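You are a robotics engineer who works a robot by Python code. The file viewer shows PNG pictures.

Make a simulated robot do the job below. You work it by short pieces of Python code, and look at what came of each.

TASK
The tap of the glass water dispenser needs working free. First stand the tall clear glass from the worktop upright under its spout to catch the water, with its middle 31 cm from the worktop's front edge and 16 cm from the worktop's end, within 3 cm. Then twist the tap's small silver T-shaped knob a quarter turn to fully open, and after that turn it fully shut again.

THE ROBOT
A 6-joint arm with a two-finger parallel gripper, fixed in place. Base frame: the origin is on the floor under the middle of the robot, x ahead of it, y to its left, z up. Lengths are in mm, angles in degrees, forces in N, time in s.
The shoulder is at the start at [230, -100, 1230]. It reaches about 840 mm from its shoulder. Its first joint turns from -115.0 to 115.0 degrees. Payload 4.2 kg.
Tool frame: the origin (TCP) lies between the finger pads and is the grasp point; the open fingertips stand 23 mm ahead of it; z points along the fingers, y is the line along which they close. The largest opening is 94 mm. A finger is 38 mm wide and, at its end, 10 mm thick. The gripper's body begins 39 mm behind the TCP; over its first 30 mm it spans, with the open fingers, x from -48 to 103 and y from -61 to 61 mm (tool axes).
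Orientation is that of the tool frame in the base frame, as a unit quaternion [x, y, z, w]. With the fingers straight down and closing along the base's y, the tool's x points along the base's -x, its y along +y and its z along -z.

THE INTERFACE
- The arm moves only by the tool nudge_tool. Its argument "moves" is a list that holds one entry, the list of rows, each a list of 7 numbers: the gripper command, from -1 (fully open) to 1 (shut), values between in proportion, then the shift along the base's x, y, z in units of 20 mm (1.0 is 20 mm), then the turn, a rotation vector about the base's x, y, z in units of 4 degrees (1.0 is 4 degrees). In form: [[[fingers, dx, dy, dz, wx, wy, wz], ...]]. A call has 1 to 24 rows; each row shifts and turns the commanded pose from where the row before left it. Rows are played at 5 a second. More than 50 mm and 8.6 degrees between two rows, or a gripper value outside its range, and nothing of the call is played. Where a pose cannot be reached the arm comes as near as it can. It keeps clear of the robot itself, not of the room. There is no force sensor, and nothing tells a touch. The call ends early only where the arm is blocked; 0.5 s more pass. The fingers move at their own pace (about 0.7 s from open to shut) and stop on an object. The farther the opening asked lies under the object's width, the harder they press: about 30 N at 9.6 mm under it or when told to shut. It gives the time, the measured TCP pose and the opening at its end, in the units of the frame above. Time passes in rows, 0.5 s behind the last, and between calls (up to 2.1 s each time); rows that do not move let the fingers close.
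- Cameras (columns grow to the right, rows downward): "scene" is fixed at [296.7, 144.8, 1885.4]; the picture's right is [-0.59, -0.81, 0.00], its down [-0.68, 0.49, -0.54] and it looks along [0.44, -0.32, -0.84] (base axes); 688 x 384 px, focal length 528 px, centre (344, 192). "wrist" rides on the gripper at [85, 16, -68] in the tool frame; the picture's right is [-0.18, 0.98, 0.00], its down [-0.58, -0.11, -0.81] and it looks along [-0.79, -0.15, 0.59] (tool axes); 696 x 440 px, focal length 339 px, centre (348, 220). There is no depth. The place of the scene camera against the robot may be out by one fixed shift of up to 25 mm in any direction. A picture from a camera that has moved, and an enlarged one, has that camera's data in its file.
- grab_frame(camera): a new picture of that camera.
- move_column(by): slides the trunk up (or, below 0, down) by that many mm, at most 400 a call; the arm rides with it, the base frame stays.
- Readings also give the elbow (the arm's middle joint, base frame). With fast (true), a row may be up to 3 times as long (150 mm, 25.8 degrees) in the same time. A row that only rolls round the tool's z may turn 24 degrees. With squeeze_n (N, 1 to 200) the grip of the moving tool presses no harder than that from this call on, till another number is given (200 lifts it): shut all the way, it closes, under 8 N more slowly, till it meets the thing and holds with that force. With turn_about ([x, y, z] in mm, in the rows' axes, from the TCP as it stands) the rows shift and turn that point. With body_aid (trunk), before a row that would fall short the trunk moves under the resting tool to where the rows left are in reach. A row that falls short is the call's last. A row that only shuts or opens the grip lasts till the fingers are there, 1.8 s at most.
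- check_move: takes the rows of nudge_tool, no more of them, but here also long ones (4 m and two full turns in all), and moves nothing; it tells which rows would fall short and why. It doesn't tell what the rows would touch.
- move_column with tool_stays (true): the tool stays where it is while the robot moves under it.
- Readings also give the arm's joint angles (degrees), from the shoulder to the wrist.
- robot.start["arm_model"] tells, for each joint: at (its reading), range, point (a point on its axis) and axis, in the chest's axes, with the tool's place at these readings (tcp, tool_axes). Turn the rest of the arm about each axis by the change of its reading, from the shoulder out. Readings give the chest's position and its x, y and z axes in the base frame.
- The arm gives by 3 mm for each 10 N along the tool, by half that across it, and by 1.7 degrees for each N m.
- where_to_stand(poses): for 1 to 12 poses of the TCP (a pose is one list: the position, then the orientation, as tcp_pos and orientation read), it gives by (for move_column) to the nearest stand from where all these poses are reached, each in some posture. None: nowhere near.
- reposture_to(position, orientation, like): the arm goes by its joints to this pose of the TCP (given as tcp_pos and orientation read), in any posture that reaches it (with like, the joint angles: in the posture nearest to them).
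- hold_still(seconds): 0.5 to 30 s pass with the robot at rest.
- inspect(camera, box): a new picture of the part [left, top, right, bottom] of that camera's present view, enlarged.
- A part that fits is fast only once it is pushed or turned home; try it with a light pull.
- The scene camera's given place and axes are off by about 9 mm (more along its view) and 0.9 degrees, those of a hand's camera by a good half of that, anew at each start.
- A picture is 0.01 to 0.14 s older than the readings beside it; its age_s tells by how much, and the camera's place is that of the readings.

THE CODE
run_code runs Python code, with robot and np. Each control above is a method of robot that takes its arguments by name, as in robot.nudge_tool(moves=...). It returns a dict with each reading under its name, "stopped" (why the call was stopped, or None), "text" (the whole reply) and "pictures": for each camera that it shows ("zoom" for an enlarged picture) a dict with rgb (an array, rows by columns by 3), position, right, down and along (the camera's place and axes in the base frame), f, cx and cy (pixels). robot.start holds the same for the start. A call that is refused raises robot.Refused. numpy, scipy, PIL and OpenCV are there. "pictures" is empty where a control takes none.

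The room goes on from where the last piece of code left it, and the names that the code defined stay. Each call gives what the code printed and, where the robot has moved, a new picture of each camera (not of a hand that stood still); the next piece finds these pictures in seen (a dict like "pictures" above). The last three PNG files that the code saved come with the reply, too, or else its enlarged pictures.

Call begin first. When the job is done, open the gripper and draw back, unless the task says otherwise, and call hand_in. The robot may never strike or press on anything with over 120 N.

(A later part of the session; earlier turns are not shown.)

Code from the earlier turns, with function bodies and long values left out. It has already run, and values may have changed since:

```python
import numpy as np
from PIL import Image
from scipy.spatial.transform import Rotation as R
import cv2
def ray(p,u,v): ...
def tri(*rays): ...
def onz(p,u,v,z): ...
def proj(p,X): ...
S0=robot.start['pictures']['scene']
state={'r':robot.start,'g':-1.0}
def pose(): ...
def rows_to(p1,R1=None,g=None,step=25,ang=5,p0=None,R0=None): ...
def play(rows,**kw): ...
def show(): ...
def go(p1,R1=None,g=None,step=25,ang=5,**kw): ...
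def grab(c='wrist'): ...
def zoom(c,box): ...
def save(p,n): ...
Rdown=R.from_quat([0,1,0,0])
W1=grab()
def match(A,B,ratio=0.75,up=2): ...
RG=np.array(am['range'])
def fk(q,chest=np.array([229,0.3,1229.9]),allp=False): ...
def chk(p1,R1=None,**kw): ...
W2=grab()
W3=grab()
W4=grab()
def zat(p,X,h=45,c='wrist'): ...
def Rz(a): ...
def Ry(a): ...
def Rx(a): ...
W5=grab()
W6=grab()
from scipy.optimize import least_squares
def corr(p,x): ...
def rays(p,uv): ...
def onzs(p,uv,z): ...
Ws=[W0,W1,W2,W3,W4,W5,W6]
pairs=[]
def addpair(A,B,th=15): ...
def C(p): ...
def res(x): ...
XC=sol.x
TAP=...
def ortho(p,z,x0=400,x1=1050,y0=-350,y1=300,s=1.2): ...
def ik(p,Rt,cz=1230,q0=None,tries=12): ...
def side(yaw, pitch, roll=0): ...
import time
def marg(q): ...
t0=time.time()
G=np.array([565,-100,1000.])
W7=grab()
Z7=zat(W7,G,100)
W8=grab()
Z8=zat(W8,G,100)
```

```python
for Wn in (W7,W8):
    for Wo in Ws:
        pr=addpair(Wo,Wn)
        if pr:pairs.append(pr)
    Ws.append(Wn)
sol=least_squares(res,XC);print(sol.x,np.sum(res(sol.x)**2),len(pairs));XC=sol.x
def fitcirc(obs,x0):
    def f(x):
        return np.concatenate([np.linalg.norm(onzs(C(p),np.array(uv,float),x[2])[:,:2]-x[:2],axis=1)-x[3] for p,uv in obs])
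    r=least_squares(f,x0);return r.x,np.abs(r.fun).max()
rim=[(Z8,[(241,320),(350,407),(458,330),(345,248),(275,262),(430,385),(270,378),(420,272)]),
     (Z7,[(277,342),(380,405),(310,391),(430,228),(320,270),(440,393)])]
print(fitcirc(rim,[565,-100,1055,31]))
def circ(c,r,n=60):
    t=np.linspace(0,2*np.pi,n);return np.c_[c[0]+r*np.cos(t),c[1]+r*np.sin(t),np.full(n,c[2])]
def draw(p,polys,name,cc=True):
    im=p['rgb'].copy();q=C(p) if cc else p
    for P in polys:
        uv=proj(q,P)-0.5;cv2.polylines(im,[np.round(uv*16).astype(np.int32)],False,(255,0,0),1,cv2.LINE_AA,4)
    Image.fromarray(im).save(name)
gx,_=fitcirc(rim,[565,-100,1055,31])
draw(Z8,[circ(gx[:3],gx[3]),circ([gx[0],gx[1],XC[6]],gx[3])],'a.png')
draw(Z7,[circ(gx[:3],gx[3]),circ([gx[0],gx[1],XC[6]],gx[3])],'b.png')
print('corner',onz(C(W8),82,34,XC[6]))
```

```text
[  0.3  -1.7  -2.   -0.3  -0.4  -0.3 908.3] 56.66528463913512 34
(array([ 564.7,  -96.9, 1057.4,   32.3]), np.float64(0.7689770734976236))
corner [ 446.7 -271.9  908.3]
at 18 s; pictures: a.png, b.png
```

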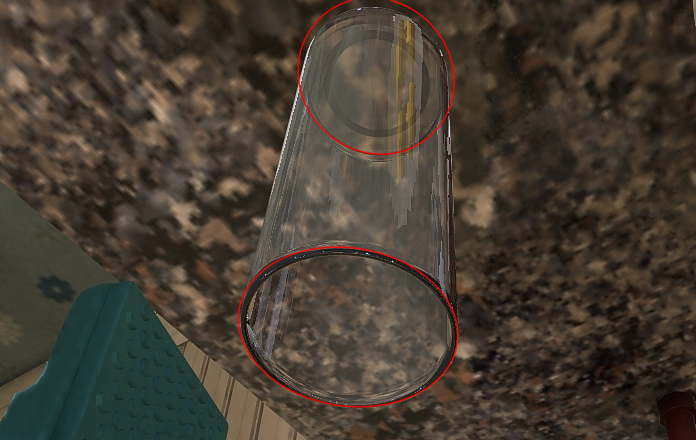

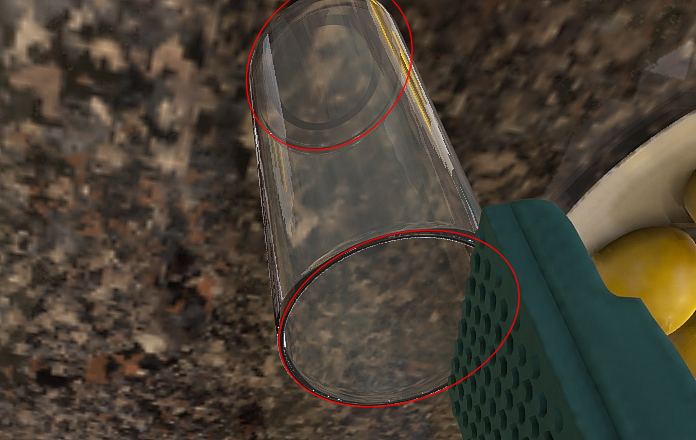

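```python
from scipy.spatial.transform import Slerp
def simpath(wps,q0,n=4):
    q=np.array(q0,float)
    for (p0,R0,c0),(p1,R1,c1) in zip(wps[:-1],wps[1:]):
        sl=Slerp([0,1],R.concatenate([R0,R1]));mm=99
        for t in np.linspace(0,1,n+1)[1:]:
            s=ik(np.array(p0)*(1-t)+np.array(p1)*t,sl(t),c0*(1-t)+c1*t,q0=q,tries=1)
            if not s:print('  fail at',t,p1);mm=-1;continue
            q=s[0];mm=min(mm,marg(q))
        pts=fk(q,np.array([229,0.3,c1]),True)[2]
        print(np.round(p1),c1,np.round(q),'margin',round(mm),'elbow',np.round(pts[3]),'wrist',np.round(pts[5]))
GC=np.array([564.7,-96.9])
for yaw,pitch,cz in [(42,22,900),(45,22,930),(42,22,870)]:
    print(yaw,pitch,cz)
    a=Rz(yaw).apply([1,0,0]);gp=np.r_[GC,1033]-a*9
    p,Rr=pose()
    simpath([(p,Rr,1230),([560,-150,1150],side(40,55),1230),([560,-150,1150],side(40,55),cz),(gp-a*22+[0,0,70],side(yaw,pitch),cz),(gp-a*22+[0,0,8],side(yaw,pitch),cz),(gp,side(yaw,pitch),cz),(gp+[0,0,15],side(yaw,pitch),cz),([680,-119,1048],side(5,pitch),cz),([750,-119,1048],side(5,pitch),cz)],state['r']['joint angles'])
```

```text
42 22 900
[ 560 -150 1150] 1230 [ 33.  16.   0. 142. -34.   9. -64.] margin 2 elbow [ 338. -171. 1557.] wrist [ 482. -215. 1295.]
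[ 560 -150 1150] 900 [ 40.  -2.   0.  90. -83.  55.   3.] margin 1 elbow [ 249. -116. 1251.] wrist [ 482. -215. 1295.]
[ 542. -118. 1103.] 900 [ 53.  -8.   0. 126. -84.  22. -30.] margin 0 elbow [ 220.  -88. 1251.] wrist [ 420. -227. 1169.]
[ 542. -118. 1041.] 900 [ 53.  -4.   0. 138. -78.  19. -46.] margin 2 elbow [ 235. -107. 1252.] wrist [ 420. -227. 1107.]
[ 558. -103. 1033.] 900 [ 47.  -3.   0. 138. -73.  15. -46.] margin 7 elbow [ 240. -111. 1251.] wrist [ 436. -213. 1099.]
[ 558. -103. 1048.] 900 [ 47.  -5.   0. 135. -74.  16. -42.] margin 10 elbow [ 234. -105. 1252.] wrist [ 436. -213. 1114.]
[ 680 -119 1048] 900 [ 10.  -4.   0. 127. -15. -10.  -8.] margin 11 elbow [ 240. -102. 1252.] wrist [ 517. -133. 1114.]
[ 750 -119 1048] 900 [  8.   7.   0. 115. -12.  -9.  -7.] margin 17 elbow [ 304. -110. 1243.] wrist [ 587. -133. 1114.]
45 22 930
[ 560 -150 1150] 1230 [ 33.  16.   0. 142. -34.   9. -64.] margin 2 elbow [ 338. -171. 1557.] wrist [ 482. -215. 1295.]
[ 560 -150 1150] 930 [ 40.  -4.   0. 100. -73.  54.  -9.] margin 10 elbow [ 237. -106. 1282.] wrist [ 482. -215. 1295.]
[ 543. -119. 1103.] 930 [ 53.  -5.   0. 130. -83.  22. -39.] margin 1 elbow [ 234. -106. 1282.] wrist [ 427. -235. 1169.]
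[ 543. -119. 1041.] 930 [ 52.   1.   0. 140. -77.  19. -55.] margin 3 elbow [ 254. -132. 1279.] wrist [ 427. -235. 1107.]
[ 558. -103. 1033.] 930 [ 47.   2.   0. 140. -73.  15. -54.] margin 7 elbow [ 261. -134. 1279.] wrist [ 442. -219. 1099.]
[ 558. -103. 1048.] 930 [ 47.  -0.   0. 138. -74.  16. -51.] margin 7 elbow [ 254. -126. 1280.] wrist [ 442. -219. 1114.]
[ 680 -119 1048] 930 [ 11.  -1.   0. 131. -15. -16. -10.] margin 9 elbow [ 256. -105. 1281.] wrist [ 517. -133. 1114.]
[ 750 -119 1048] 930 [  8.   9.   0. 118. -12. -14.  -8.] margin 19 elbow [ 318. -112. 1270.] wrist [ 587. -133. 1114.]
42 22 870
[ 560 -150 1150] 1230 [ 33.  16.   0. 142. -34.   9. -64.] margin 2 elbow [ 338. -171. 1557.] wrist [ 482. -215. 1295.]
  fail at 1.0 [560, -150, 1150]
[ 560 -150 1150] 870 [ 39.  -6.   0. 107. -64.  51. -18.] margin -1 elbow [ 230. -100. 1222.] wrist [ 482. -215. 1205.]
  fail at 0.25 [ 541.7 -117.6 1103. ]
  fail at 0.75 [ 541.7 -117.6 1103. ]
  fail at 1.0 [ 541.7 -117.6 1103. ]
[ 542. -118. 1103.] 870 [ 47.  -7.   0. 102. -84.  38.  -7.] margin -1 elbow [ 225.  -95. 1222.] wrist [ 446. -224. 1236.]
  fail at 0.25 [ 541.7 -117.6 1041. ]
[ 542. -118. 1041.] 870 [ 53.  -7.   0. 132. -81.  21. -38.] margin -1 elbow [ 226.  -96. 1222.] wrist [ 420. -227. 1107.]
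[ 558. -103. 1033.] 870 [ 47.  -6.   0. 133. -76.  17. -39.] margin 5 elbow [ 229.  -99. 1222.] wrist [ 436. -213. 1099.]
[ 558. -103. 1048.] 870 [ 47.  -7.   0. 130. -77.  18. -35.] margin 7 elbow [ 225.  -95. 1222.] wrist [ 436. -213. 1114.]
[ 680 -119 1048] 870 [ 10.  -6.   0. 123. -14.  -4.  -7.] margin 9 elbow [ 227.  -99. 1222.] wrist [ 517. -133. 1114.]
[ 750 -119 1048] 870 [  8.   5.   0. 111. -12.  -3.  -6.] margin 15 elbow [ 293. -109. 1216.] wrist [ 587. -133. 1114.]
at 18 s; pictures: none, as the robot has not moved
```

```python
go([560,-120,1170],side(15,75))
t=chk([560,-170,1160],side(40,55))
go([560,-170,1160],side(40,55))
r=robot.move_column(by=-300,tool_stays=True);state['r']=r;print(r['text'])
```

```text
t 20.2 tcp [ 558.2 -119.8 1170.8] q [-0.132, 0.982, 0.02, 0.132] grip 94.1 j [8.6, 6.7, 0.0, 138.1, -6.9, 21.2, -20.6] elbow [307.5, -112.0, 1571.9] chest [228.9, 0.2, 1229.9]
every row is in reach
t 22.0 tcp [ 560.4 -171.1 1160. ] q [-0.326, 0.896, 0.102, 0.282] grip 94.1 j [36.8, 14.7, 0.0, 140.2, -34.7, 13.2, -65.0] elbow [328.0, -173.7, 1559.2] chest [228.9, 0.2, 1230.0]
time: 27.0
tcp_pos: [560.6, -170.3, 1161.0]
orientation: [-0.325, 0.897, 0.102, 0.28]
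grip_width: 94.1
joint angles: [43.1, -1.6, 0.0, 94.0, -79.3, 54.9, -4.4]
elbow: [251.3, -116.3, 1279.9]
trunk travel left (down, up): [-525.0, 465.0]
chest position: [230.5, 0.1, 929.1]
chest axes: [[1.0, 0.0, 0.0], [0.0, 1.0, 0.0], [0.0, 0.0, 1.0]]
at 27 s; pictures: scene, wrist
```

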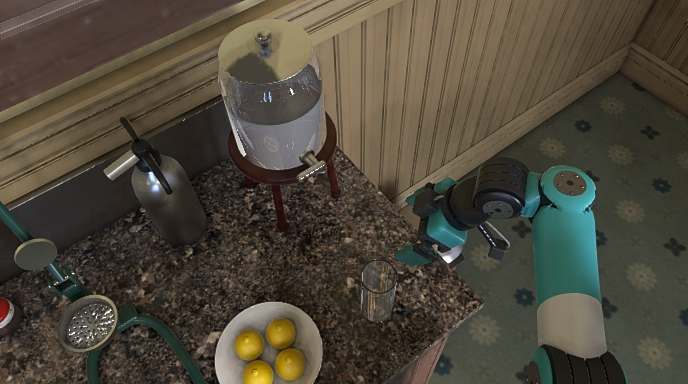

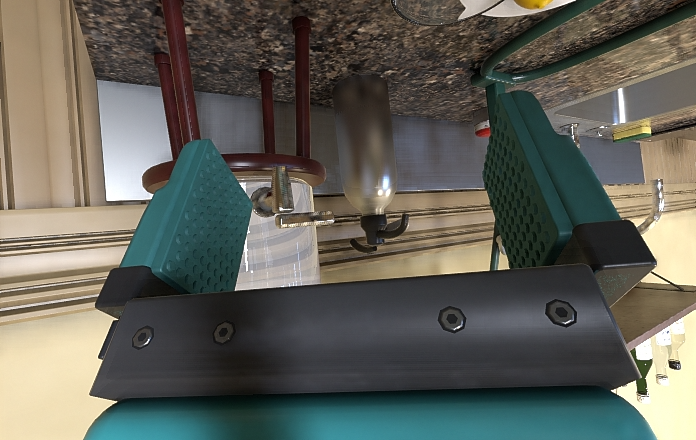

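```python
W9=grab();Z9=zat(W9,[759,-105,1135],45);save(Z9,'a.png')
YAW,PIT=40,23
a=Rz(YAW).apply([1,0,0]);gp=np.r_[GC,1033]-a*9
Rg=side(YAW,PIT)
p1=gp-a*24+[0,0,65]
rows=rows_to(p1,Rg,step=15,ang=4)
print(robot.check_move(moves=[rows])['text'])
```

```text
every row is in reach
at 27 s; pictures: scene, wrist, a.png
```

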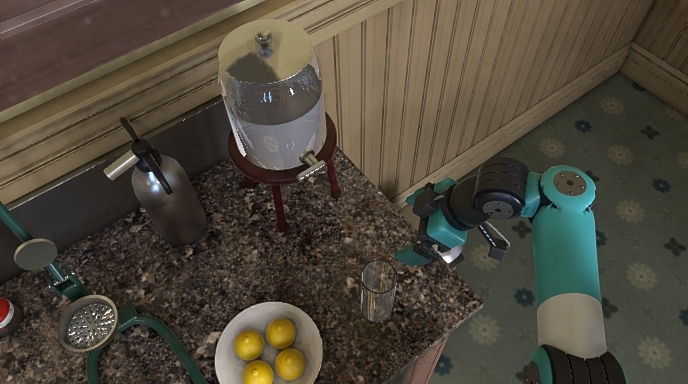

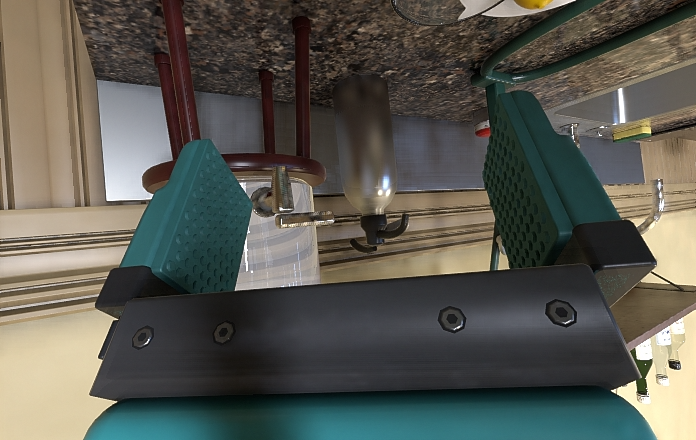

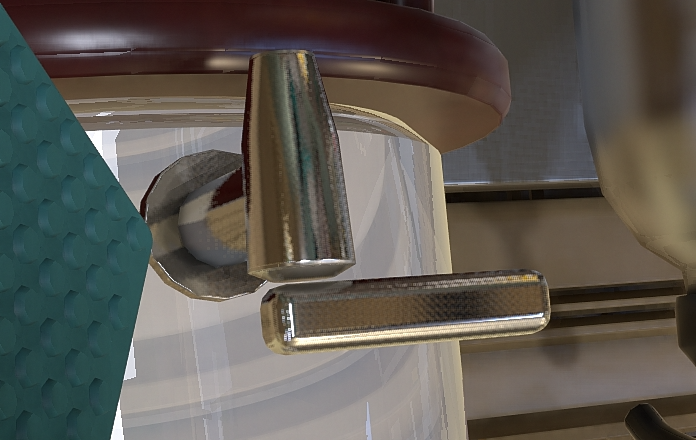

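```python
play(rows);show()
go(p1,Rg)
W10=grab()
draw(W10,[circ(gx[:3],gx[3]),circ([gx[0],gx[1],XC[6]],30)],'a.png')
```

```text
t 29.2 tcp [ 538.7 -117.1 1097.1] q [-0.286, 0.782, 0.187, 0.521] grip 94.1 j [53.4, -8.6, 0.0, 134.3, -78.7, 20.1, -38.8] elbow [220.4, -86.5, 1279.7] chest [230.5, -0.0, 929.2]
t 29.6 tcp [ 539.7 -120.1 1099.5] q [-0.285, 0.786, 0.187, 0.516] grip 94.1 j [53.3, -8.5, 0.0, 133.5, -78.7, 20.8, -37.7] elbow [223.1, -84.8, 1277.7] chest [230.5, -0.0, 929.2]
at 30 s; pictures: scene, wrist, a.png
```

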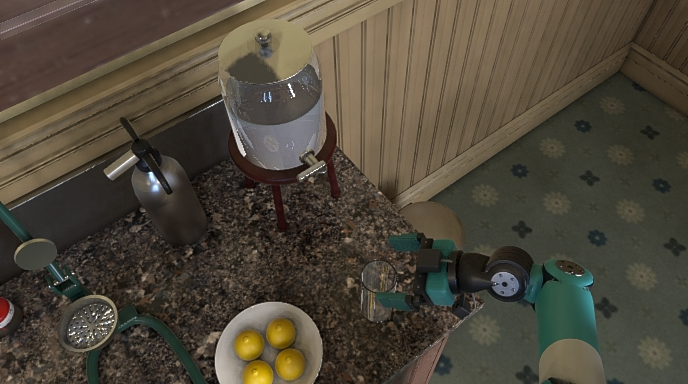

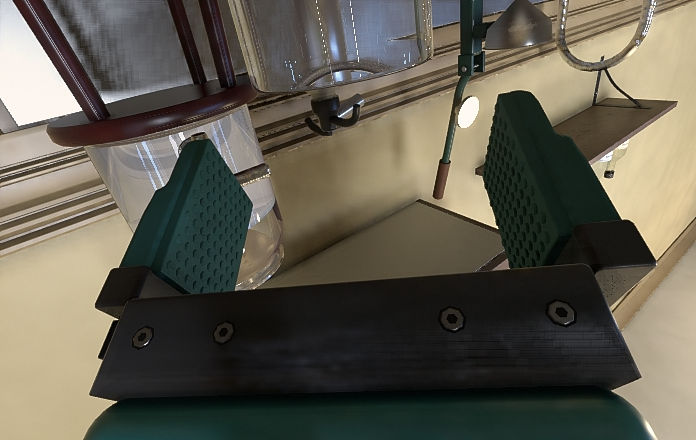

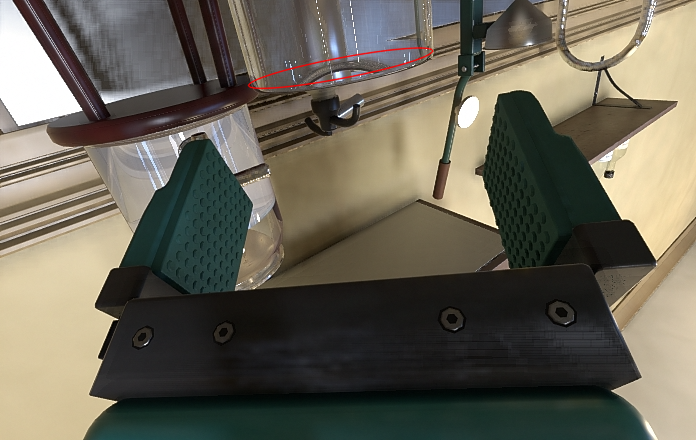

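```python
p2=gp-a*22+[0,0,6]
rows=rows_to(p2,Rg,step=12)+rows_to(gp,Rg,step=8,p0=p2,R0=Rg)
t=robot.check_move(moves=[rows])['text'];print(t)
if t.startswith('every'):
    play(rows);show()
    W11=grab()
    draw(W11,[circ(gx[:3],gx[3])],'a.png')
    save(zoom('scene',[330,230,510,340]),'b.png')
```

```text
every row is in reach
t 31.9 tcp [ 556.6 -102.1 1030.3] q [-0.284, 0.783, 0.19, 0.519] grip 94.1 j [46.0, -1.8, 0.0, 142.9, -69.6, 11.2, -52.3] elbow [242.8, -113.0, 1281.1] chest [230.5, -0.0, 929.2]
at 32 s; pictures: scene, wrist, a.png, b.png
```

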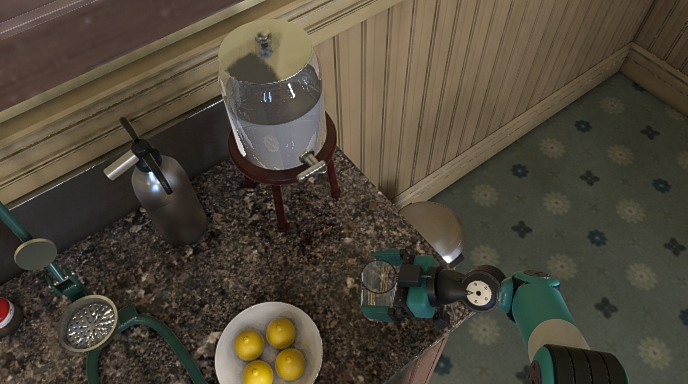

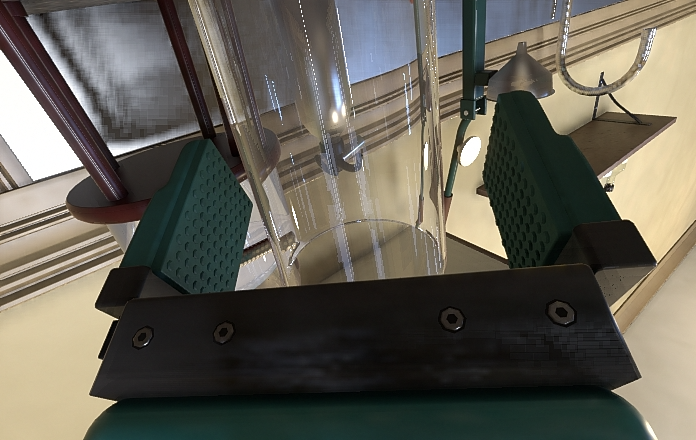

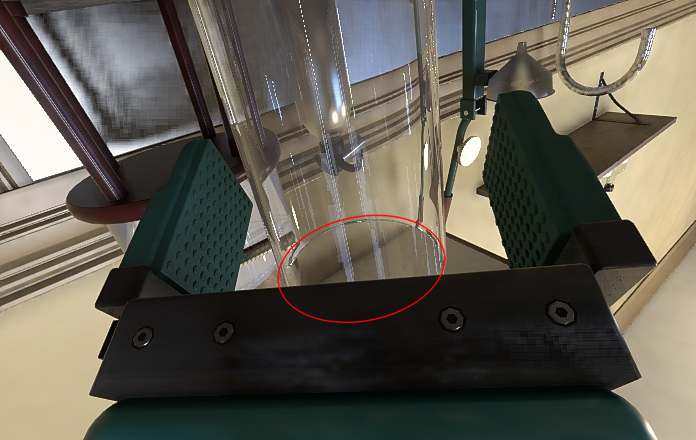

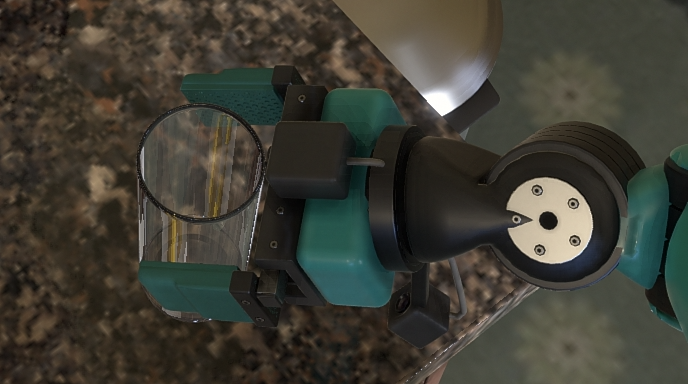

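```python
play([[1,0,0,0,0,0,0]]*3,squeeze_n=20);show()
pg,Rgm=pose()
Wg=grab()
play([[1,0,0,0.25,0,0,0]]*3);show()
W12=grab()
save(Wg,'a.png')
save(zoom('scene',[330,230,510,340]),'b.png')
```

```text
t 33.8 tcp [ 556.9 -102.  1030.8] q [-0.285, 0.782, 0.19, 0.52] grip 63.8 j [46.0, -1.9, 0.0, 142.9, -69.5, 11.1, -52.3] elbow [244.7, -120.3, 1281.7] chest [230.6, -0.0, 929.2]
t 34.8 tcp [ 557.7 -100.7 1047.6] q [-0.284, 0.784, 0.189, 0.518] grip 63.8 j [45.8, -3.7, 0.0, 140.7, -70.2, 12.6, -48.2] elbow [241.9, -109.5, 1279.5] chest [230.6, -0.0, 929.2]
at 35 s; pictures: scene, wrist, a.png, b.png
```

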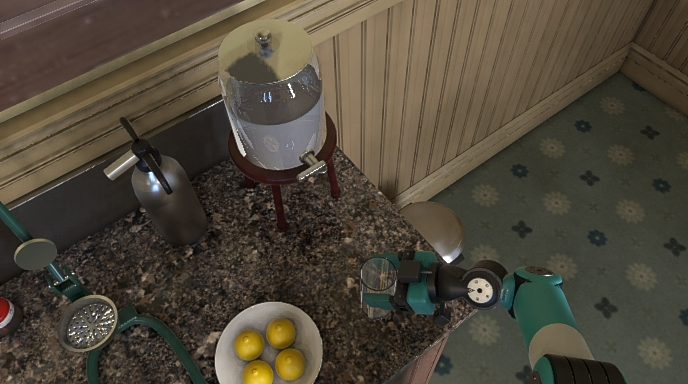

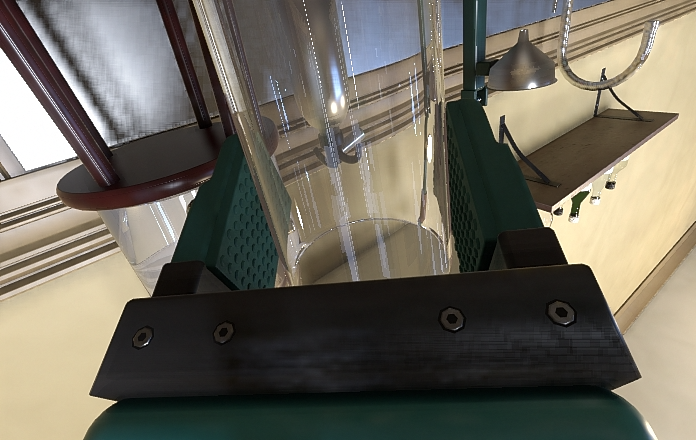

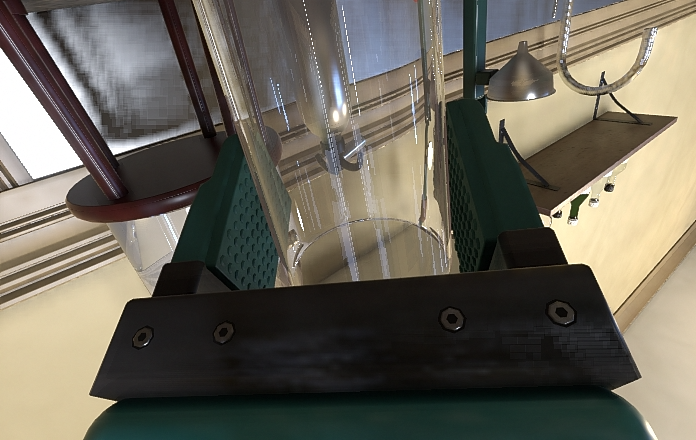

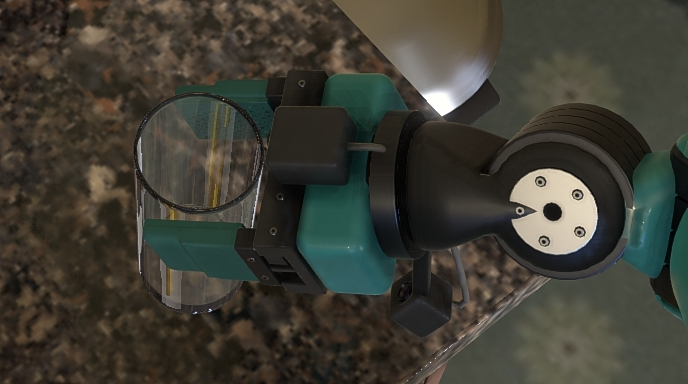

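```python
TAP['spout top'].append((Z9,302,268));TAP['spout tip'].append((Z9,281,52));TAP['bar tip'].append((Z9,535,301));TAP['bar root'].append((Z9,277,319));TAP['flange'].append((Z9,213,225))
for nm,pts in TAP.items():
    print(nm,tri(*[ray(C(p),u,v) for p,u,v in pts]))
goff=Rgm.inv().apply(np.r_[GC,pg[2]]-pg);print('glass axis point in tool',goff)
Rp=Rz(-35)*Rgm
TG=np.array([758.0,-117.5])
pp=np.r_[TG,pg[2]]-Rp.apply(goff);print(pp)
rows=rows_to(pp+[-70,0,13],Rp,step=10,ang=3)
t=robot.check_move(moves=[rows])['text'];print(t)
if t.startswith('every'):
    play(rows);show()
    save(zoom('scene',[260,130,440,300]),'b.png')
```

```text
spout top (array([ 758.5, -118.6, 1143.1]), [1.2, 0.9, 0.8, 1.4, 0.4])
spout tip (array([ 759.2, -118.8, 1102.8]), [1.0, 0.7, 0.9, 0.7, 0.8])
flange (array([ 806.9, -118.8, 1129.8]), [1.6, 0.8, 1.3, 1.0, 0.6])
bar tip (array([ 759.1,  -69.2, 1152.9]), [1.3, 0.8, 1.3, 1.2, 0.3])
bar root (array([ 759.1, -124.9, 1152.2]), [0.3, 0.9, 1.1, 1.0, 1.1])
glass axis point in tool [-3.6 -1.1  8.5]
[ 748.7 -117.2 1030.8]
every row is in reach
t 38.0 tcp [ 678.9 -119.2 1042.3] q [-0.037, 0.83, 0.029, 0.556] grip 63.8 j [11.0, -1.3, 0.0, 131.5, -15.9, -16.3, -10.6] elbow [260.8, -103.8, 1279.0] chest [230.6, -0.0, 929.2]
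at 38 s; pictures: scene, wrist, b.png
```

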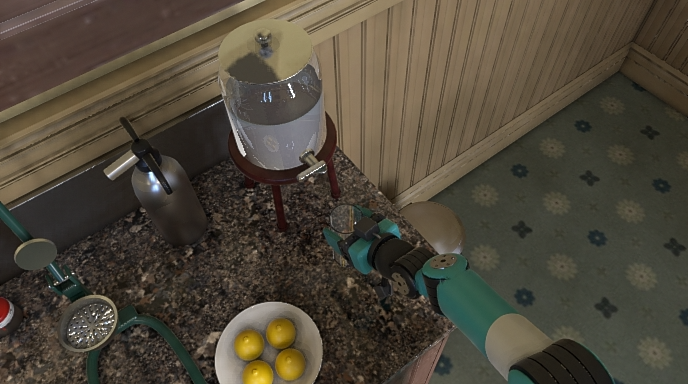

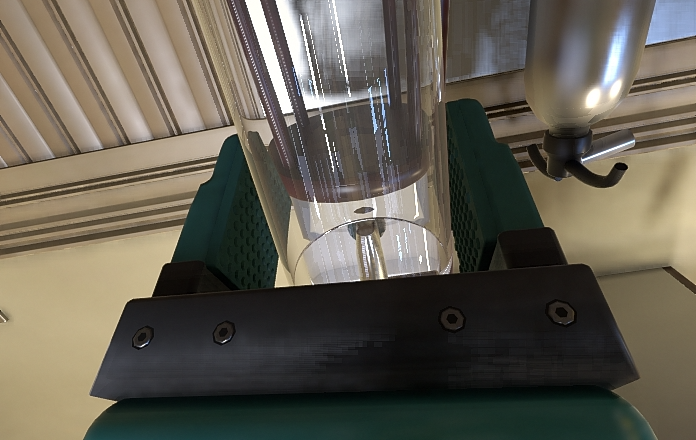

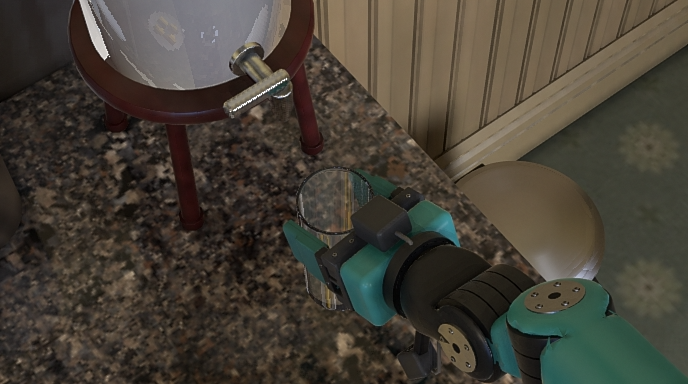

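```python
# plate: circle fit from outer-edge points
pl=[(W9,[(142,180),(326,172)]),(W4,[(299,228),(469,222)]),(W3,[(320,222),(458,222)])]
for v in (153,167):
    o,d=ray(C(W9),235,v)
    for t in np.arange(250,450,0.5):
        X=o+d*t
        if np.hypot(X[0]-900,X[1]+119)<118:print('plate edge',X);break
rows=rows_to(pp+[0,0,8],Rp,step=7)
play(rows);show()
save(zoom('scene',[260,130,440,300]),'b.png')
```

```text
plate edge [ 786.5 -150.2 1083.9]
plate edge [ 786.7 -151.3 1097.2]
t 40.4 tcp [ 749.4 -115.1 1040.1] q [-0.036, 0.833, 0.024, 0.552] grip 63.8 j [7.2, 9.1, 0.0, 118.8, -11.5, -14.3, -7.7] elbow [320.7, -111.4, 1270.5] chest [230.6, -0.0, 929.2]
at 40 s; pictures: scene, wrist, b.png
```

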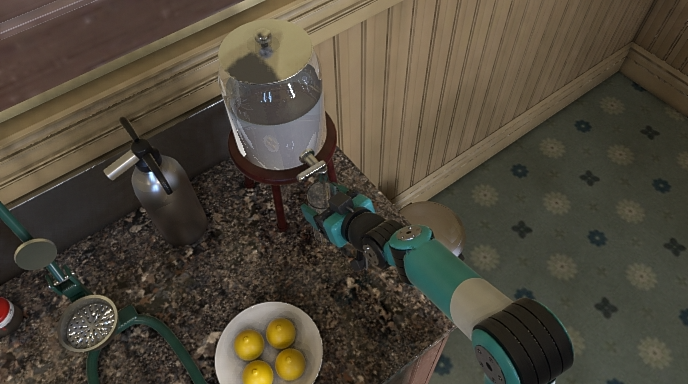

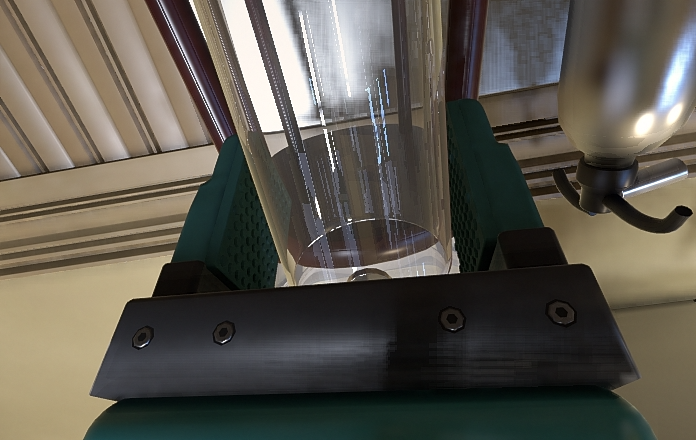

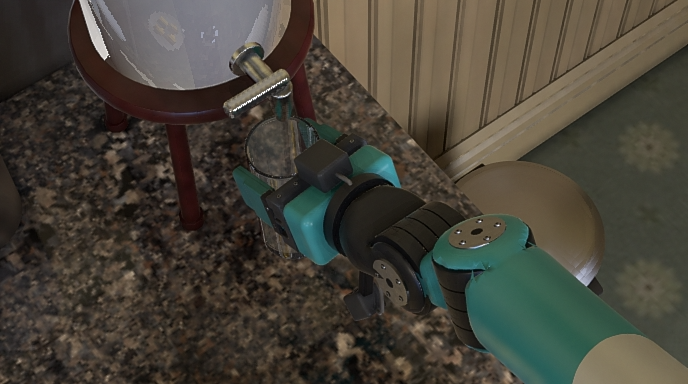

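```python
play([[1,0,-0.3/20,-2.5/20,0,0,0]]*4+[[1,0,0,0,0,0,0]]);show()
Wa=grab();save(Wa,'a.png')
play([[g,0,0,0,0,0,0] for g in (-0.42,-0.6,-0.8,-1,-1)]);show()
Wb=grab();save(Wb,'b.png')
```

```text
t 41.6 tcp [ 747.4 -118.2 1033. ] q [-0.034, 0.831, 0.025, 0.554] grip 63.8 j [7.8, 9.8, 0.0, 119.8, -12.2, -16.2, -8.2] elbow [324.5, -113.2, 1269.6] chest [230.4, -0.0, 929.4]
t 43.2 tcp [ 748.7 -117.9 1029. ] q [-0.036, 0.833, 0.023, 0.552] grip 93.9 j [7.7, 9.9, 0.0, 119.9, -12.0, -16.1, -8.3] elbow [327.4, -114.7, 1267.2] chest [230.5, -0.0, 929.2]
at 43 s; pictures: scene, wrist, a.png, b.png
```

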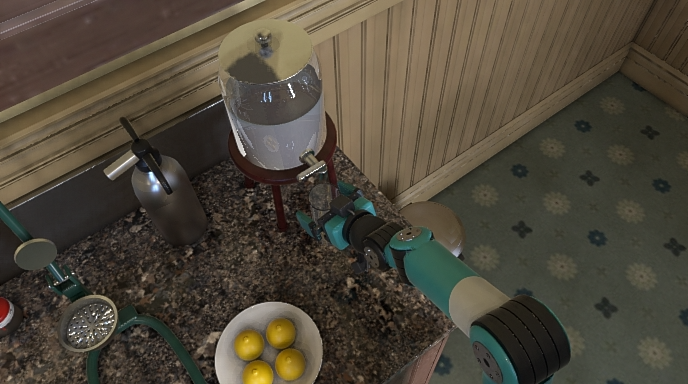

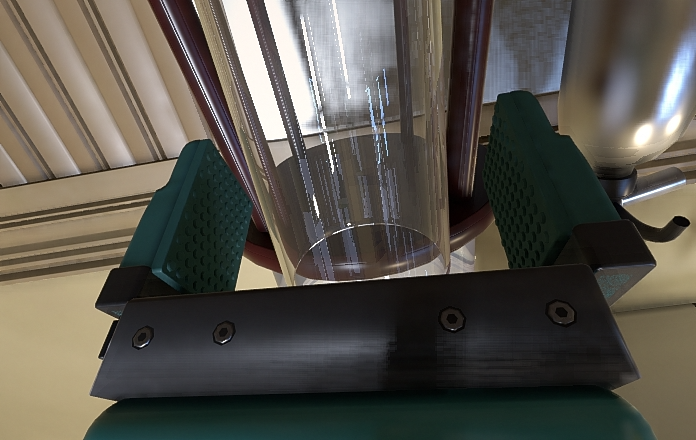

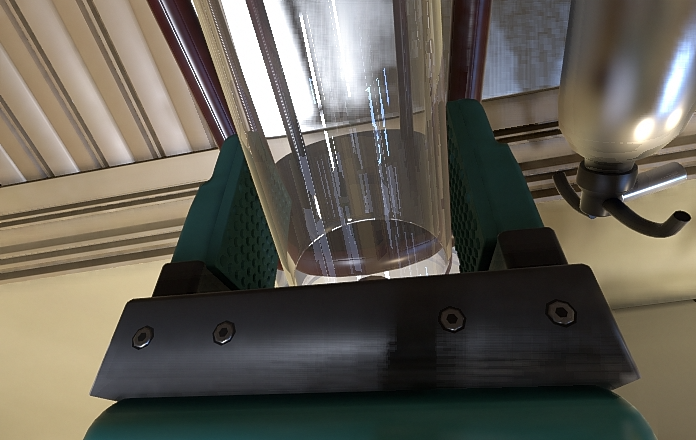

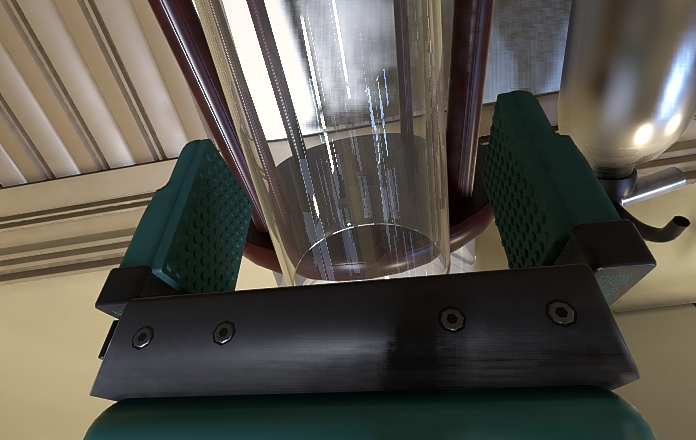

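```python
p,Rr=pose()
go(p-Rz(5).apply([85,0,0])+[0,0,8],Rr,step=10)
rows=rows_to([650,-122,1140],side(0,65),step=15,ang=4)
t=robot.check_move(moves=[rows])['text'];print(t)
if t.startswith('every'):
    play(rows);show()
    W13=grab();draw(W13,[circ([758,-117.5,1057],32.3),circ([758,-117.5,908.3],30)],'a.png')
    save(zoom('scene',[260,130,440,260]),'b.png')
```

```text
t 45.4 tcp [ 663.2 -125.3 1038.8] q [-0.035, 0.832, 0.023, 0.553] grip 93.9 j [12.8, -3.2, 0.0, 134.2, -17.0, -16.4, -12.0] elbow [245.2, -106.1, 1281.6] chest [230.5, 0.1, 929.2]
every row is in reach
t 48.2 tcp [ 649.5 -122.6 1139.4] q [-0.003, 0.977, 0.0, 0.215] grip 93.9 j [4.5, -0.2, 0.0, 93.4, -4.2, 62.1, -0.7] elbow [263.2, -103.9, 1279.2] chest [230.6, -0.0, 929.2]
at 48 s; pictures: scene, wrist, a.png, b.png
```

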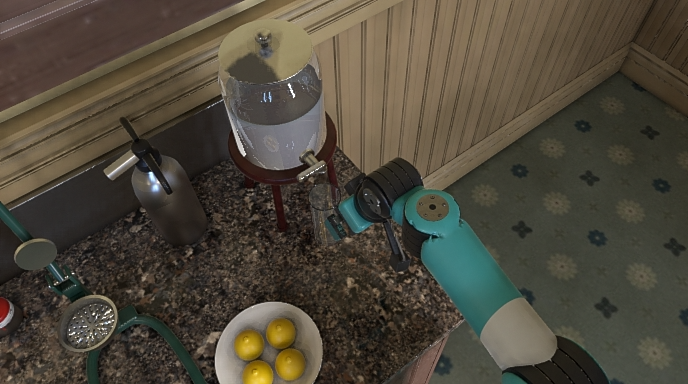

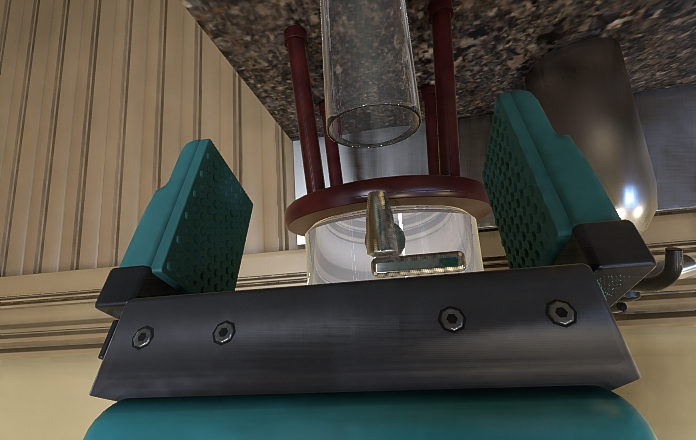

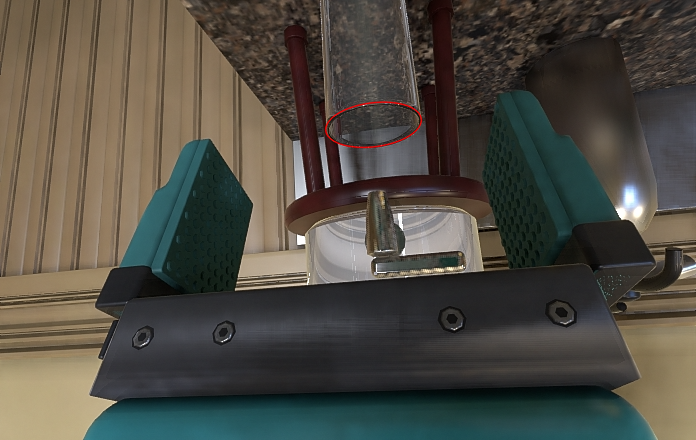

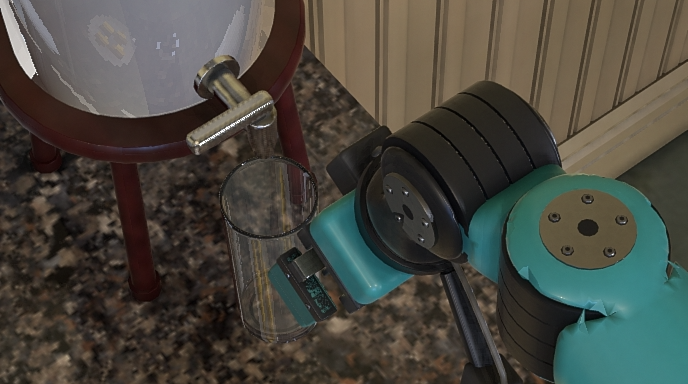

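```python
Z13=zat(W13,[759,-105,1135],50);save(Z13,'a.png')
sil=[(W13,308,245),(W13,478,245),(W9,319,260),(W4,312,272),(W4,458,255),(W5,359,265),(W6,362,270),(W3,331,255),(W3,449,250)]
def f(x):
    out=[]
    for p,u,v in sil:
        o,d=ray(C(p),u,v);n=np.array([-d[1],d[0]]);n/=np.linalg.norm(n)
        out.append(abs((x[:2]-o[:2])@n)-x[2])
    return np.array(out)
rj=least_squares(f,[900,-119,91]);print('jar',rj.x,rj.fun);JAR=rj.x
PIV=np.array([759.0,-118.7,1152.5])
def kpose(th,rad=43,pitch=30,dz=0):
    return PIV+Rz(th).apply([0,rad,dz]),side(-90+th,pitch)
box=np.array([[x,y,z] for x in np.linspace(-48,103,16) for y in (-61,61) for z in (-39,-54,-69)])
for pitch in (20,25,30):
    cl=[]
    for th in (-3,0,15,30,60,93):
        p,Rr=kpose(th,43,pitch);B=p+Rr.apply(box);cl.append((np.linalg.norm(B[:,:2]-JAR[:2],axis=1)-JAR[2]).min())
    print(pitch,np.array(cl))
for cz in (1100,1160,1230):
    print(cz)
    simpath([(*pose(),929),(*pose(),cz),(*kpose(45,100,25,30),cz),(*kpose(0,90,25,20),cz)]+[(*kpose(t,43,25),cz) for t in (0,30,60,93)],state['r']['joint angles'])
```

```text
jar [ 895.8 -118.2   85.5] [-0.6 -1.3  1.2 -0.2  0.1 -0.3 -0.2  1.   0.2]
20 [  8.3  12.9  35.8  57.8  96.1 121.6]
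25 [  5.3   9.7  31.6  53.1  90.9 116.6]
30 [  2.5   6.6  27.5  48.3  85.7 111.5]
1100
[ 650. -123. 1139.] 1100 [  4.   6.   0. 119.  -2.  31.  -3.] margin 18 elbow [ 299. -105. 1445.] wrist [ 575. -123. 1300.]
[ 688.  -48. 1182.] 1100 [-36.  21.   0. 112.  66.  12.  44.] margin 18 elbow [ 358.   -6. 1413.] wrist [ 575.   65. 1257.]
  fail at 0.5 [ 759.   -28.7 1172.5]
  fail at 0.75 [ 759.   -28.7 1172.5]
  fail at 1.0 [ 759.   -28.7 1172.5]
[ 759.  -29. 1172.] 1100 [-36.  30.   0.  99.  75.  20.  42.] margin -1 elbow [ 395.   21. 1386.] wrist [ 617.   90. 1255.]
  fail at 0.25 [ 759.   -75.7 1152.5]
  fail at 0.5 [ 759.   -75.7 1152.5]
  fail at 0.75 [ 759.   -75.7 1152.5]
  fail at 1.0 [ 759.   -75.7 1152.5]
[ 759.  -76. 1152.] 1100 [-36.  30.   0.  99.  75.  20.  42.] margin -1 elbow [ 395.   21. 1386.] wrist [ 617.   90. 1255.]
  fail at 0.25 [ 737.5  -81.5 1152.5]
  fail at 0.5 [ 737.5  -81.5 1152.5]
[ 738.  -81. 1152.] 1100 [-29.  35.   0.  95.  73.  18.  43.] margin -1 elbow [ 430.   13. 1365.] wrist [ 657.   57. 1227.]
[ 722.  -97. 1152.] 1100 [-22.  18.   0. 121.  46.  -9.  37.] margin 18 elbow [ 363.  -46. 1421.] wrist [ 583.  -17. 1227.]
[ 716. -121. 1152.] 1100 [  8.  10.   0. 129. -10. -24.  -9.] margin 18 elbow [ 327. -113. 1438.] wrist [ 556. -129. 1227.]
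1160
[ 650. -123. 1139.] 1160 [  4.  11.   0. 124.  -2.  20.  -4.] margin 18 elbow [ 333. -107. 1496.] wrist [ 575. -123. 1300.]
[ 688.  -48. 1182.] 1160 [-36.  27.   0. 117.  64.   7.  54.] margin 20 elbow [ 385.   13. 1454.] wrist [ 575.   65. 1257.]
  fail at 0.75 [ 759.   -28.7 1172.5]
  fail at 1.0 [ 759.   -28.7 1172.5]
[ 759.  -29. 1172.] 1160 [-35.  44.   0.  88.  81.  26.  46.] margin -1 elbow [ 449.   53. 1388.] wrist [ 662.  110. 1252.]
  fail at 0.25 [ 759.   -75.7 1152.5]
  fail at 0.5 [ 759.   -75.7 1152.5]
  fail at 0.75 [ 759.   -75.7 1152.5]
  fail at 1.0 [ 759.   -75.7 1152.5]
[ 759.  -76. 1152.] 1160 [-35.  44.   0.  88.  81.  26.  46.] margin -1 elbow [ 449.   53. 1388.] wrist [ 662.  110. 1252.]
  fail at 0.25 [ 737.5  -81.5 1152.5]
[ 738.  -81. 1152.] 1160 [-29.  40.   0.  99.  70.  15.  52.] margin -1 elbow [ 451.   24. 1403.] wrist [ 657.   57. 1227.]
[ 722.  -97. 1152.] 1160 [-22.  26.   0. 124.  48. -16.  46.] margin 19 elbow [ 403.  -29. 1458.] wrist [ 583.  -17. 1227.]
[ 716. -121. 1152.] 1160 [  8.  19.   0. 132. -12. -35. -12.] margin 15 elbow [ 374. -120. 1480.] wrist [ 556. -129. 1227.]
1230
[ 650. -123. 1139.] 1230 [  4.  20.   0. 129.  -2.   7.  -4.] margin 18 elbow [ 383. -111. 1546.] wrist [ 575. -123. 1300.]
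[ 688.  -48. 1182.] 1230 [-36.  37.   0. 120.  64.   2.  65.] margin 16 elbow [ 422.   39. 1489.] wrist [ 575.   65. 1257.]
  fail at 0.75 [ 759.   -28.7 1172.5]
  fail at 1.0 [ 759.   -28.7 1172.5]
[ 759.  -29. 1172.] 1230 [-35.  50.   0.  92.  76.  24.  57.] margin -1 elbow [ 468.   66. 1428.] wrist [ 662.  110. 1252.]
  fail at 0.25 [ 759.   -75.7 1152.5]
  fail at 0.5 [ 759.   -75.7 1152.5]
  fail at 0.75 [ 759.   -75.7 1152.5]
  fail at 1.0 [ 759.   -75.7 1152.5]
[ 759.  -76. 1152.] 1230 [-35.  50.   0.  92.  76.  24.  57.] margin -1 elbow [ 468.   66. 1428.] wrist [ 662.  110. 1252.]
  fail at 0.25 [ 737.5  -81.5 1152.5]
[ 738.  -81. 1152.] 1230 [-29.  48.   0. 101.  68.  12.  62.] margin -1 elbow [ 479.   39. 1435.] wrist [ 657.   57. 1227.]
[ 722.  -97. 1152.] 1230 [-23.  37.   0. 126.  52. -24.  56.] margin 20 elbow [ 452.   -7. 1486.] wrist [ 583.  -17. 1227.]
[ 716. -121. 1152.] 1230 [  9.  30.   0. 134. -16. -48. -17.] margin 13 elbow [ 435. -132. 1513.] wrist [ 556. -129. 1227.]
at 48 s; pictures: a.png
```

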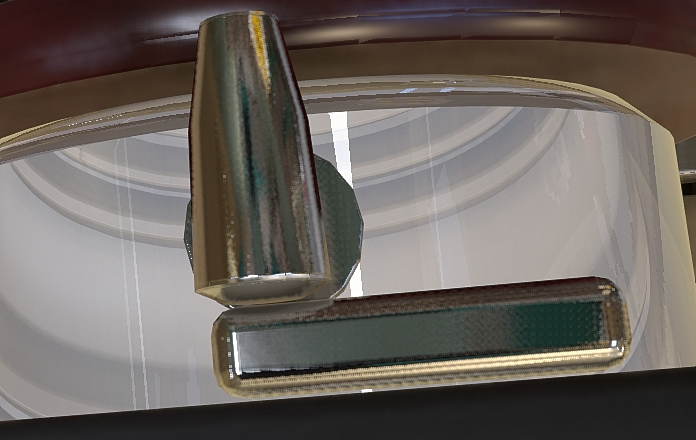

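```python
np.set_printoptions(precision=0,suppress=True)
for pitch in (35,45,55,65):
    for cz in (900,1000,1100,1230,1390):
        s=ik(*kpose(-3,43,pitch),cz,q0=[-25,40,0,70,70,30,40],tries=1)
        if s:print('A',pitch,cz,s[0],round(marg(s[0])))
def gpose(th,head,pitch,rad=36,flip=1,back=0):
    z=Rz(head).apply([np.cos(np.radians(pitch)),0,-np.sin(np.radians(pitch))])
    y=np.cross([0,1,0],z);y*=flip/np.linalg.norm(y);x=np.cross(y,z)
    R0=R.from_matrix(np.c_[x,y,z])
    return PIV+Rz(th).apply(np.array([0,rad,0])-z*back),Rz(th)*R0
for head,pitch in ((-45,0),(-40,0),(-50,30),(-60,35),(-70,35)):
  for flip in (1,-1):
    for cz in (950,1100):
        out=[];q=[-15,30,0,90,50,0,0]
        for th in (-3,45,93):
            s=ik(*gpose(th,head,pitch,flip=flip),cz,q0=q,tries=3)
            out.append(s[0] if s else None)
            if s:q=s[0]
        print('B',head,pitch,flip,cz,out)
np.set_printoptions(precision=1,suppress=True)
```

```text
A 35 1390 [-25.  85.   0.  45.  84.  43.  52.] 0
A 45 1230 [-23.  61.   0.  58.  83.  50.  44.] 1
A 45 1390 [-22.  74.   0.  63.  64.  45.  69.] 20
A 55 1230 [-20.  54.   0.  69.  65.  54.  57.] 19
A 55 1390 [-19.  67.   0.  72.  48.  44.  79.] 36
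A 65 1230 [-16.  48.   0.  76.  46.  57.  70.] 38
A 65 1390 [-15.  62.   0.  78.  33.  42.  86.] 51
B -45 0 1 950 [array([-30.,  28.,   0.,  91.,  79.,  -6., -62.]), array([ -2.,   2.,   0., 122.,   2., -34., -89.]), array([  33.,   24.,    0.,  100.,  -82.,   -5., -123.])]
B -45 0 1 1100 [array([-30.,  43.,   0., 103.,  83., -10., -35.]), array([ -2.,  21.,   0., 133.,   5., -64., -85.]), None]
B -45 0 -1 950 [array([-30.,  28.,   0.,  91.,  79.,  -6., 118.]), array([ -2.,   2.,   0., 122.,   2., -34.,  91.]), array([ 33.,  24.,   0., 100., -82.,  -5.,  57.])]
B -45 0 -1 1100 [array([-30.,  43.,   0., 103.,  83., -10., 145.]), array([ -2.,  21.,   0., 133.,   5., -64.,  95.]), None]
B -40 0 1 950 [array([-29.,  25.,   0.,  96.,  74.,  -9., -61.]), array([  4.,   3.,   0., 122., -11., -34., -96.]), None]
B -40 0 1 1100 [array([-29.,  41.,   0., 107.,  80., -15., -34.]), array([   8.,   22.,    0.,  133.,  -29.,  -62., -116.]), None]
B -40 0 -1 950 [array([-29.,  25.,   0.,  96.,  74.,  -9., 119.]), array([  4.,   3.,   0., 122., -11., -34.,  84.]), None]
B -40 0 -1 1100 [array([-29.,  41.,   0., 107.,  80., -15., 146.]), array([  8.,  22.,   0., 133., -29., -62.,  64.]), None]
B -50 30 1 950 [array([ -27.,   29.,    0.,   69.,   75.,   28., -112.]), array([  -5.,    2.,    0.,  106.,    9.,   13., -118.]), array([  28.,   15.,    0.,   90.,  -64.,   24., -137.])]
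B -50 30 1 1100 [array([-26.,  33.,   0.,  94.,  63.,  17., -82.]), array([  -5.,   12.,    0.,  123.,    9.,  -15., -113.]), array([  27.,   23.,    0.,  111.,  -56.,    9., -162.])]
B -50 30 -1 950 [array([-27.,  29.,   0.,  69.,  75.,  28.,  68.]), array([ -5.,   2.,   0., 106.,   9.,  13.,  62.]), array([ 28.,  15.,   0.,  90., -64.,  24.,  43.])]
B -50 30 -1 1100 [array([-26.,  33.,   0.,  94.,  63.,  17.,  98.]), array([ -5.,  12.,   0., 123.,   9., -15.,  67.]), array([ 27.,  23.,   0., 111., -56.,   9.,  18.])]
B -60 35 1 950 [None, array([ -12.,    4.,    0.,  100.,   23.,   22., -128.]), array([  24.,   10.,    0.,   94.,  -50.,   26., -148.])]
B -60 35 1 1100 [array([-26.,  37.,   0.,  84.,  69.,  29., -99.]), array([ -11.,   13.,    0.,  119.,   21.,   -4., -117.]), array([  23.,   18.,    0.,  114.,  -43.,    7., -169.])]
B -60 35 -1 950 [None, array([-12.,   4.,   0., 100.,  23.,  22.,  52.]), array([ 24.,  10.,   0.,  94., -50.,  26.,  32.])]
B -60 35 -1 1100 [array([-26.,  37.,   0.,  84.,  69.,  29.,  81.]), array([-11.,  13.,   0., 119.,  21.,  -4.,  62.]), array([ 23.,  18.,   0., 114., -43.,   7.,  11.])]
B -70 35 1 950 [None, array([ -17.,    7.,    0.,   97.,   37.,   24., -137.]), array([  19.,    6.,    0.,   99.,  -37.,   23., -158.])]
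B -70 35 1 1100 [array([ -26.,   44.,    0.,   71.,   81.,   35., -117.]), array([ -17.,   16.,    0.,  116.,   33.,    1., -121.]), None]
B -70 35 -1 950 [None, array([-17.,   7.,   0.,  97.,  37.,  24.,  43.]), array([ 19.,   6.,   0.,  99., -37.,  24.,  22.])]
B -70 35 -1 1100 [array([-26.,  44.,   0.,  71.,  81.,  35.,  63.]), array([-17.,  16.,   0., 116.,  33.,   1.,  59.]), array([ 19.,  15.,   0., 118., -33.,   0.,   6.])]
at 48 s; pictures: none, as the robot has not moved
```

```python
zt=XC[6]
obj=[];img=[]
OS=ortho(S0,zt)
for Wn in (W1,W2,W3,W4,W8):
    OW=ortho(C(Wn),zt)
    M=match({'rgb':OS},{'rgb':OW},0.8,1)
    if len(M)<10:continue
    H,inl=cv2.findHomography(M[:,:2],M[:,2:],cv2.RANSAC,2.0);M=M[inl[:,0]>0];print(len(M),end=' ')
    def tow(m):return np.c_[1050-(m[:,1]-0.5)/1.2,300-(m[:,0]-0.5)/1.2,np.full(len(m),zt)]
    if len(M)>15:obj.append(tow(M[:,2:]));img.append(proj(S0,tow(M[:,:2])))
obj=np.vstack(obj);img=np.vstack(img)
ex3=np.array([[759.1,-69.2,1153],[759.1,-124.9,1152.2],[564.7,-96.9,1057.4]])
Zc=dict(S0)  # start zoom boxes gave these pixels
ex2=np.array([[312.5+(258-344)/6.4,165+(280-192)/6.4],[312.5+(420-344)/6.4,165+(185-192)/6.4],[415+(237-344)/2.954,285+(166-192)/2.954]])
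def fs(x):
    q=corr(S0,x)
    return np.r_[(proj(q,obj)-img).ravel()/np.sqrt(len(obj))*5,(proj(q,ex3)-ex2).ravel(),x[:3]/30,x[3:]/2]
rs=least_squares(fs,np.zeros(6));XS=rs.x;print(XS,rs.fun[-12:-6],np.std(proj(corr(S0,XS),obj)-img))
def CS(p):return corr(p,XS)
def drawS(p,polys,name):draw(CS(p),polys,name,cc=False)
def boxl(p,Rr,x,y,z):
    L=[]
    for zz in z:L.append([[x[0],y[0],zz],[x[1],y[0],zz],[x[1],y[1],zz],[x[0],y[1],zz],[x[0],y[0],zz]])
    for xx in x:
        for yy in y:L.append([[xx,yy,z[0]],[xx,yy,z[1]]])
    return [p+Rr.apply(np.array(l,float)) for l in L]
r=robot.move_column(by=60);state['r']=r;show()
go([640,-118,1230],side(0,50),g=-1)
r=robot.move_column(by=390,tool_stays=True);state['r']=r;show()
Zs=zoom('scene',[270,110,450,250])
drawS(Zs,boxl(*pose(),(-48,103),(-61,61),(-39,-69))+[circ([758,-117.5,1057],32.3)],'a.png')
```

```text
1722 1574 1288 1055 1132 [ -7.8  13.9 -26.7   0.6  -0.8   1. ] [-0.7  0.5  0.2 -0.1  0.3 -0.2] 0.4051869629487102
t 49.5 tcp [ 651.  -122.7 1198.1] q [-0.003, 0.977, 0.001, 0.215] grip 93.9 j [4.6, -0.2, 0.0, 93.3, -4.3, 62.1, -0.7] elbow [265.4, -102.2, 1337.7] chest [229.6, -0.1, 989.6]
t 50.7 tcp [ 638.2 -116.5 1230. ] q [0.001, 0.94, -0.002, 0.341] grip 93.9 j [4.1, -8.4, 0.0, 100.4, -3.6, 48.1, -0.5] elbow [212.7, -101.0, 1338.2] chest [229.5, 0.0, 989.6]
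t 57.0 tcp [ 639.6 -116.9 1229.2] q [0.001, 0.94, -0.002, 0.341] grip 93.9 j [3.8, 29.8, 0.0, 140.1, -2.6, -29.7, -4.2] elbow [434.3, -116.4, 1665.4] chest [230.9, -0.1, 1379.2]
at 57 s; pictures: scene, wrist, a.png
```

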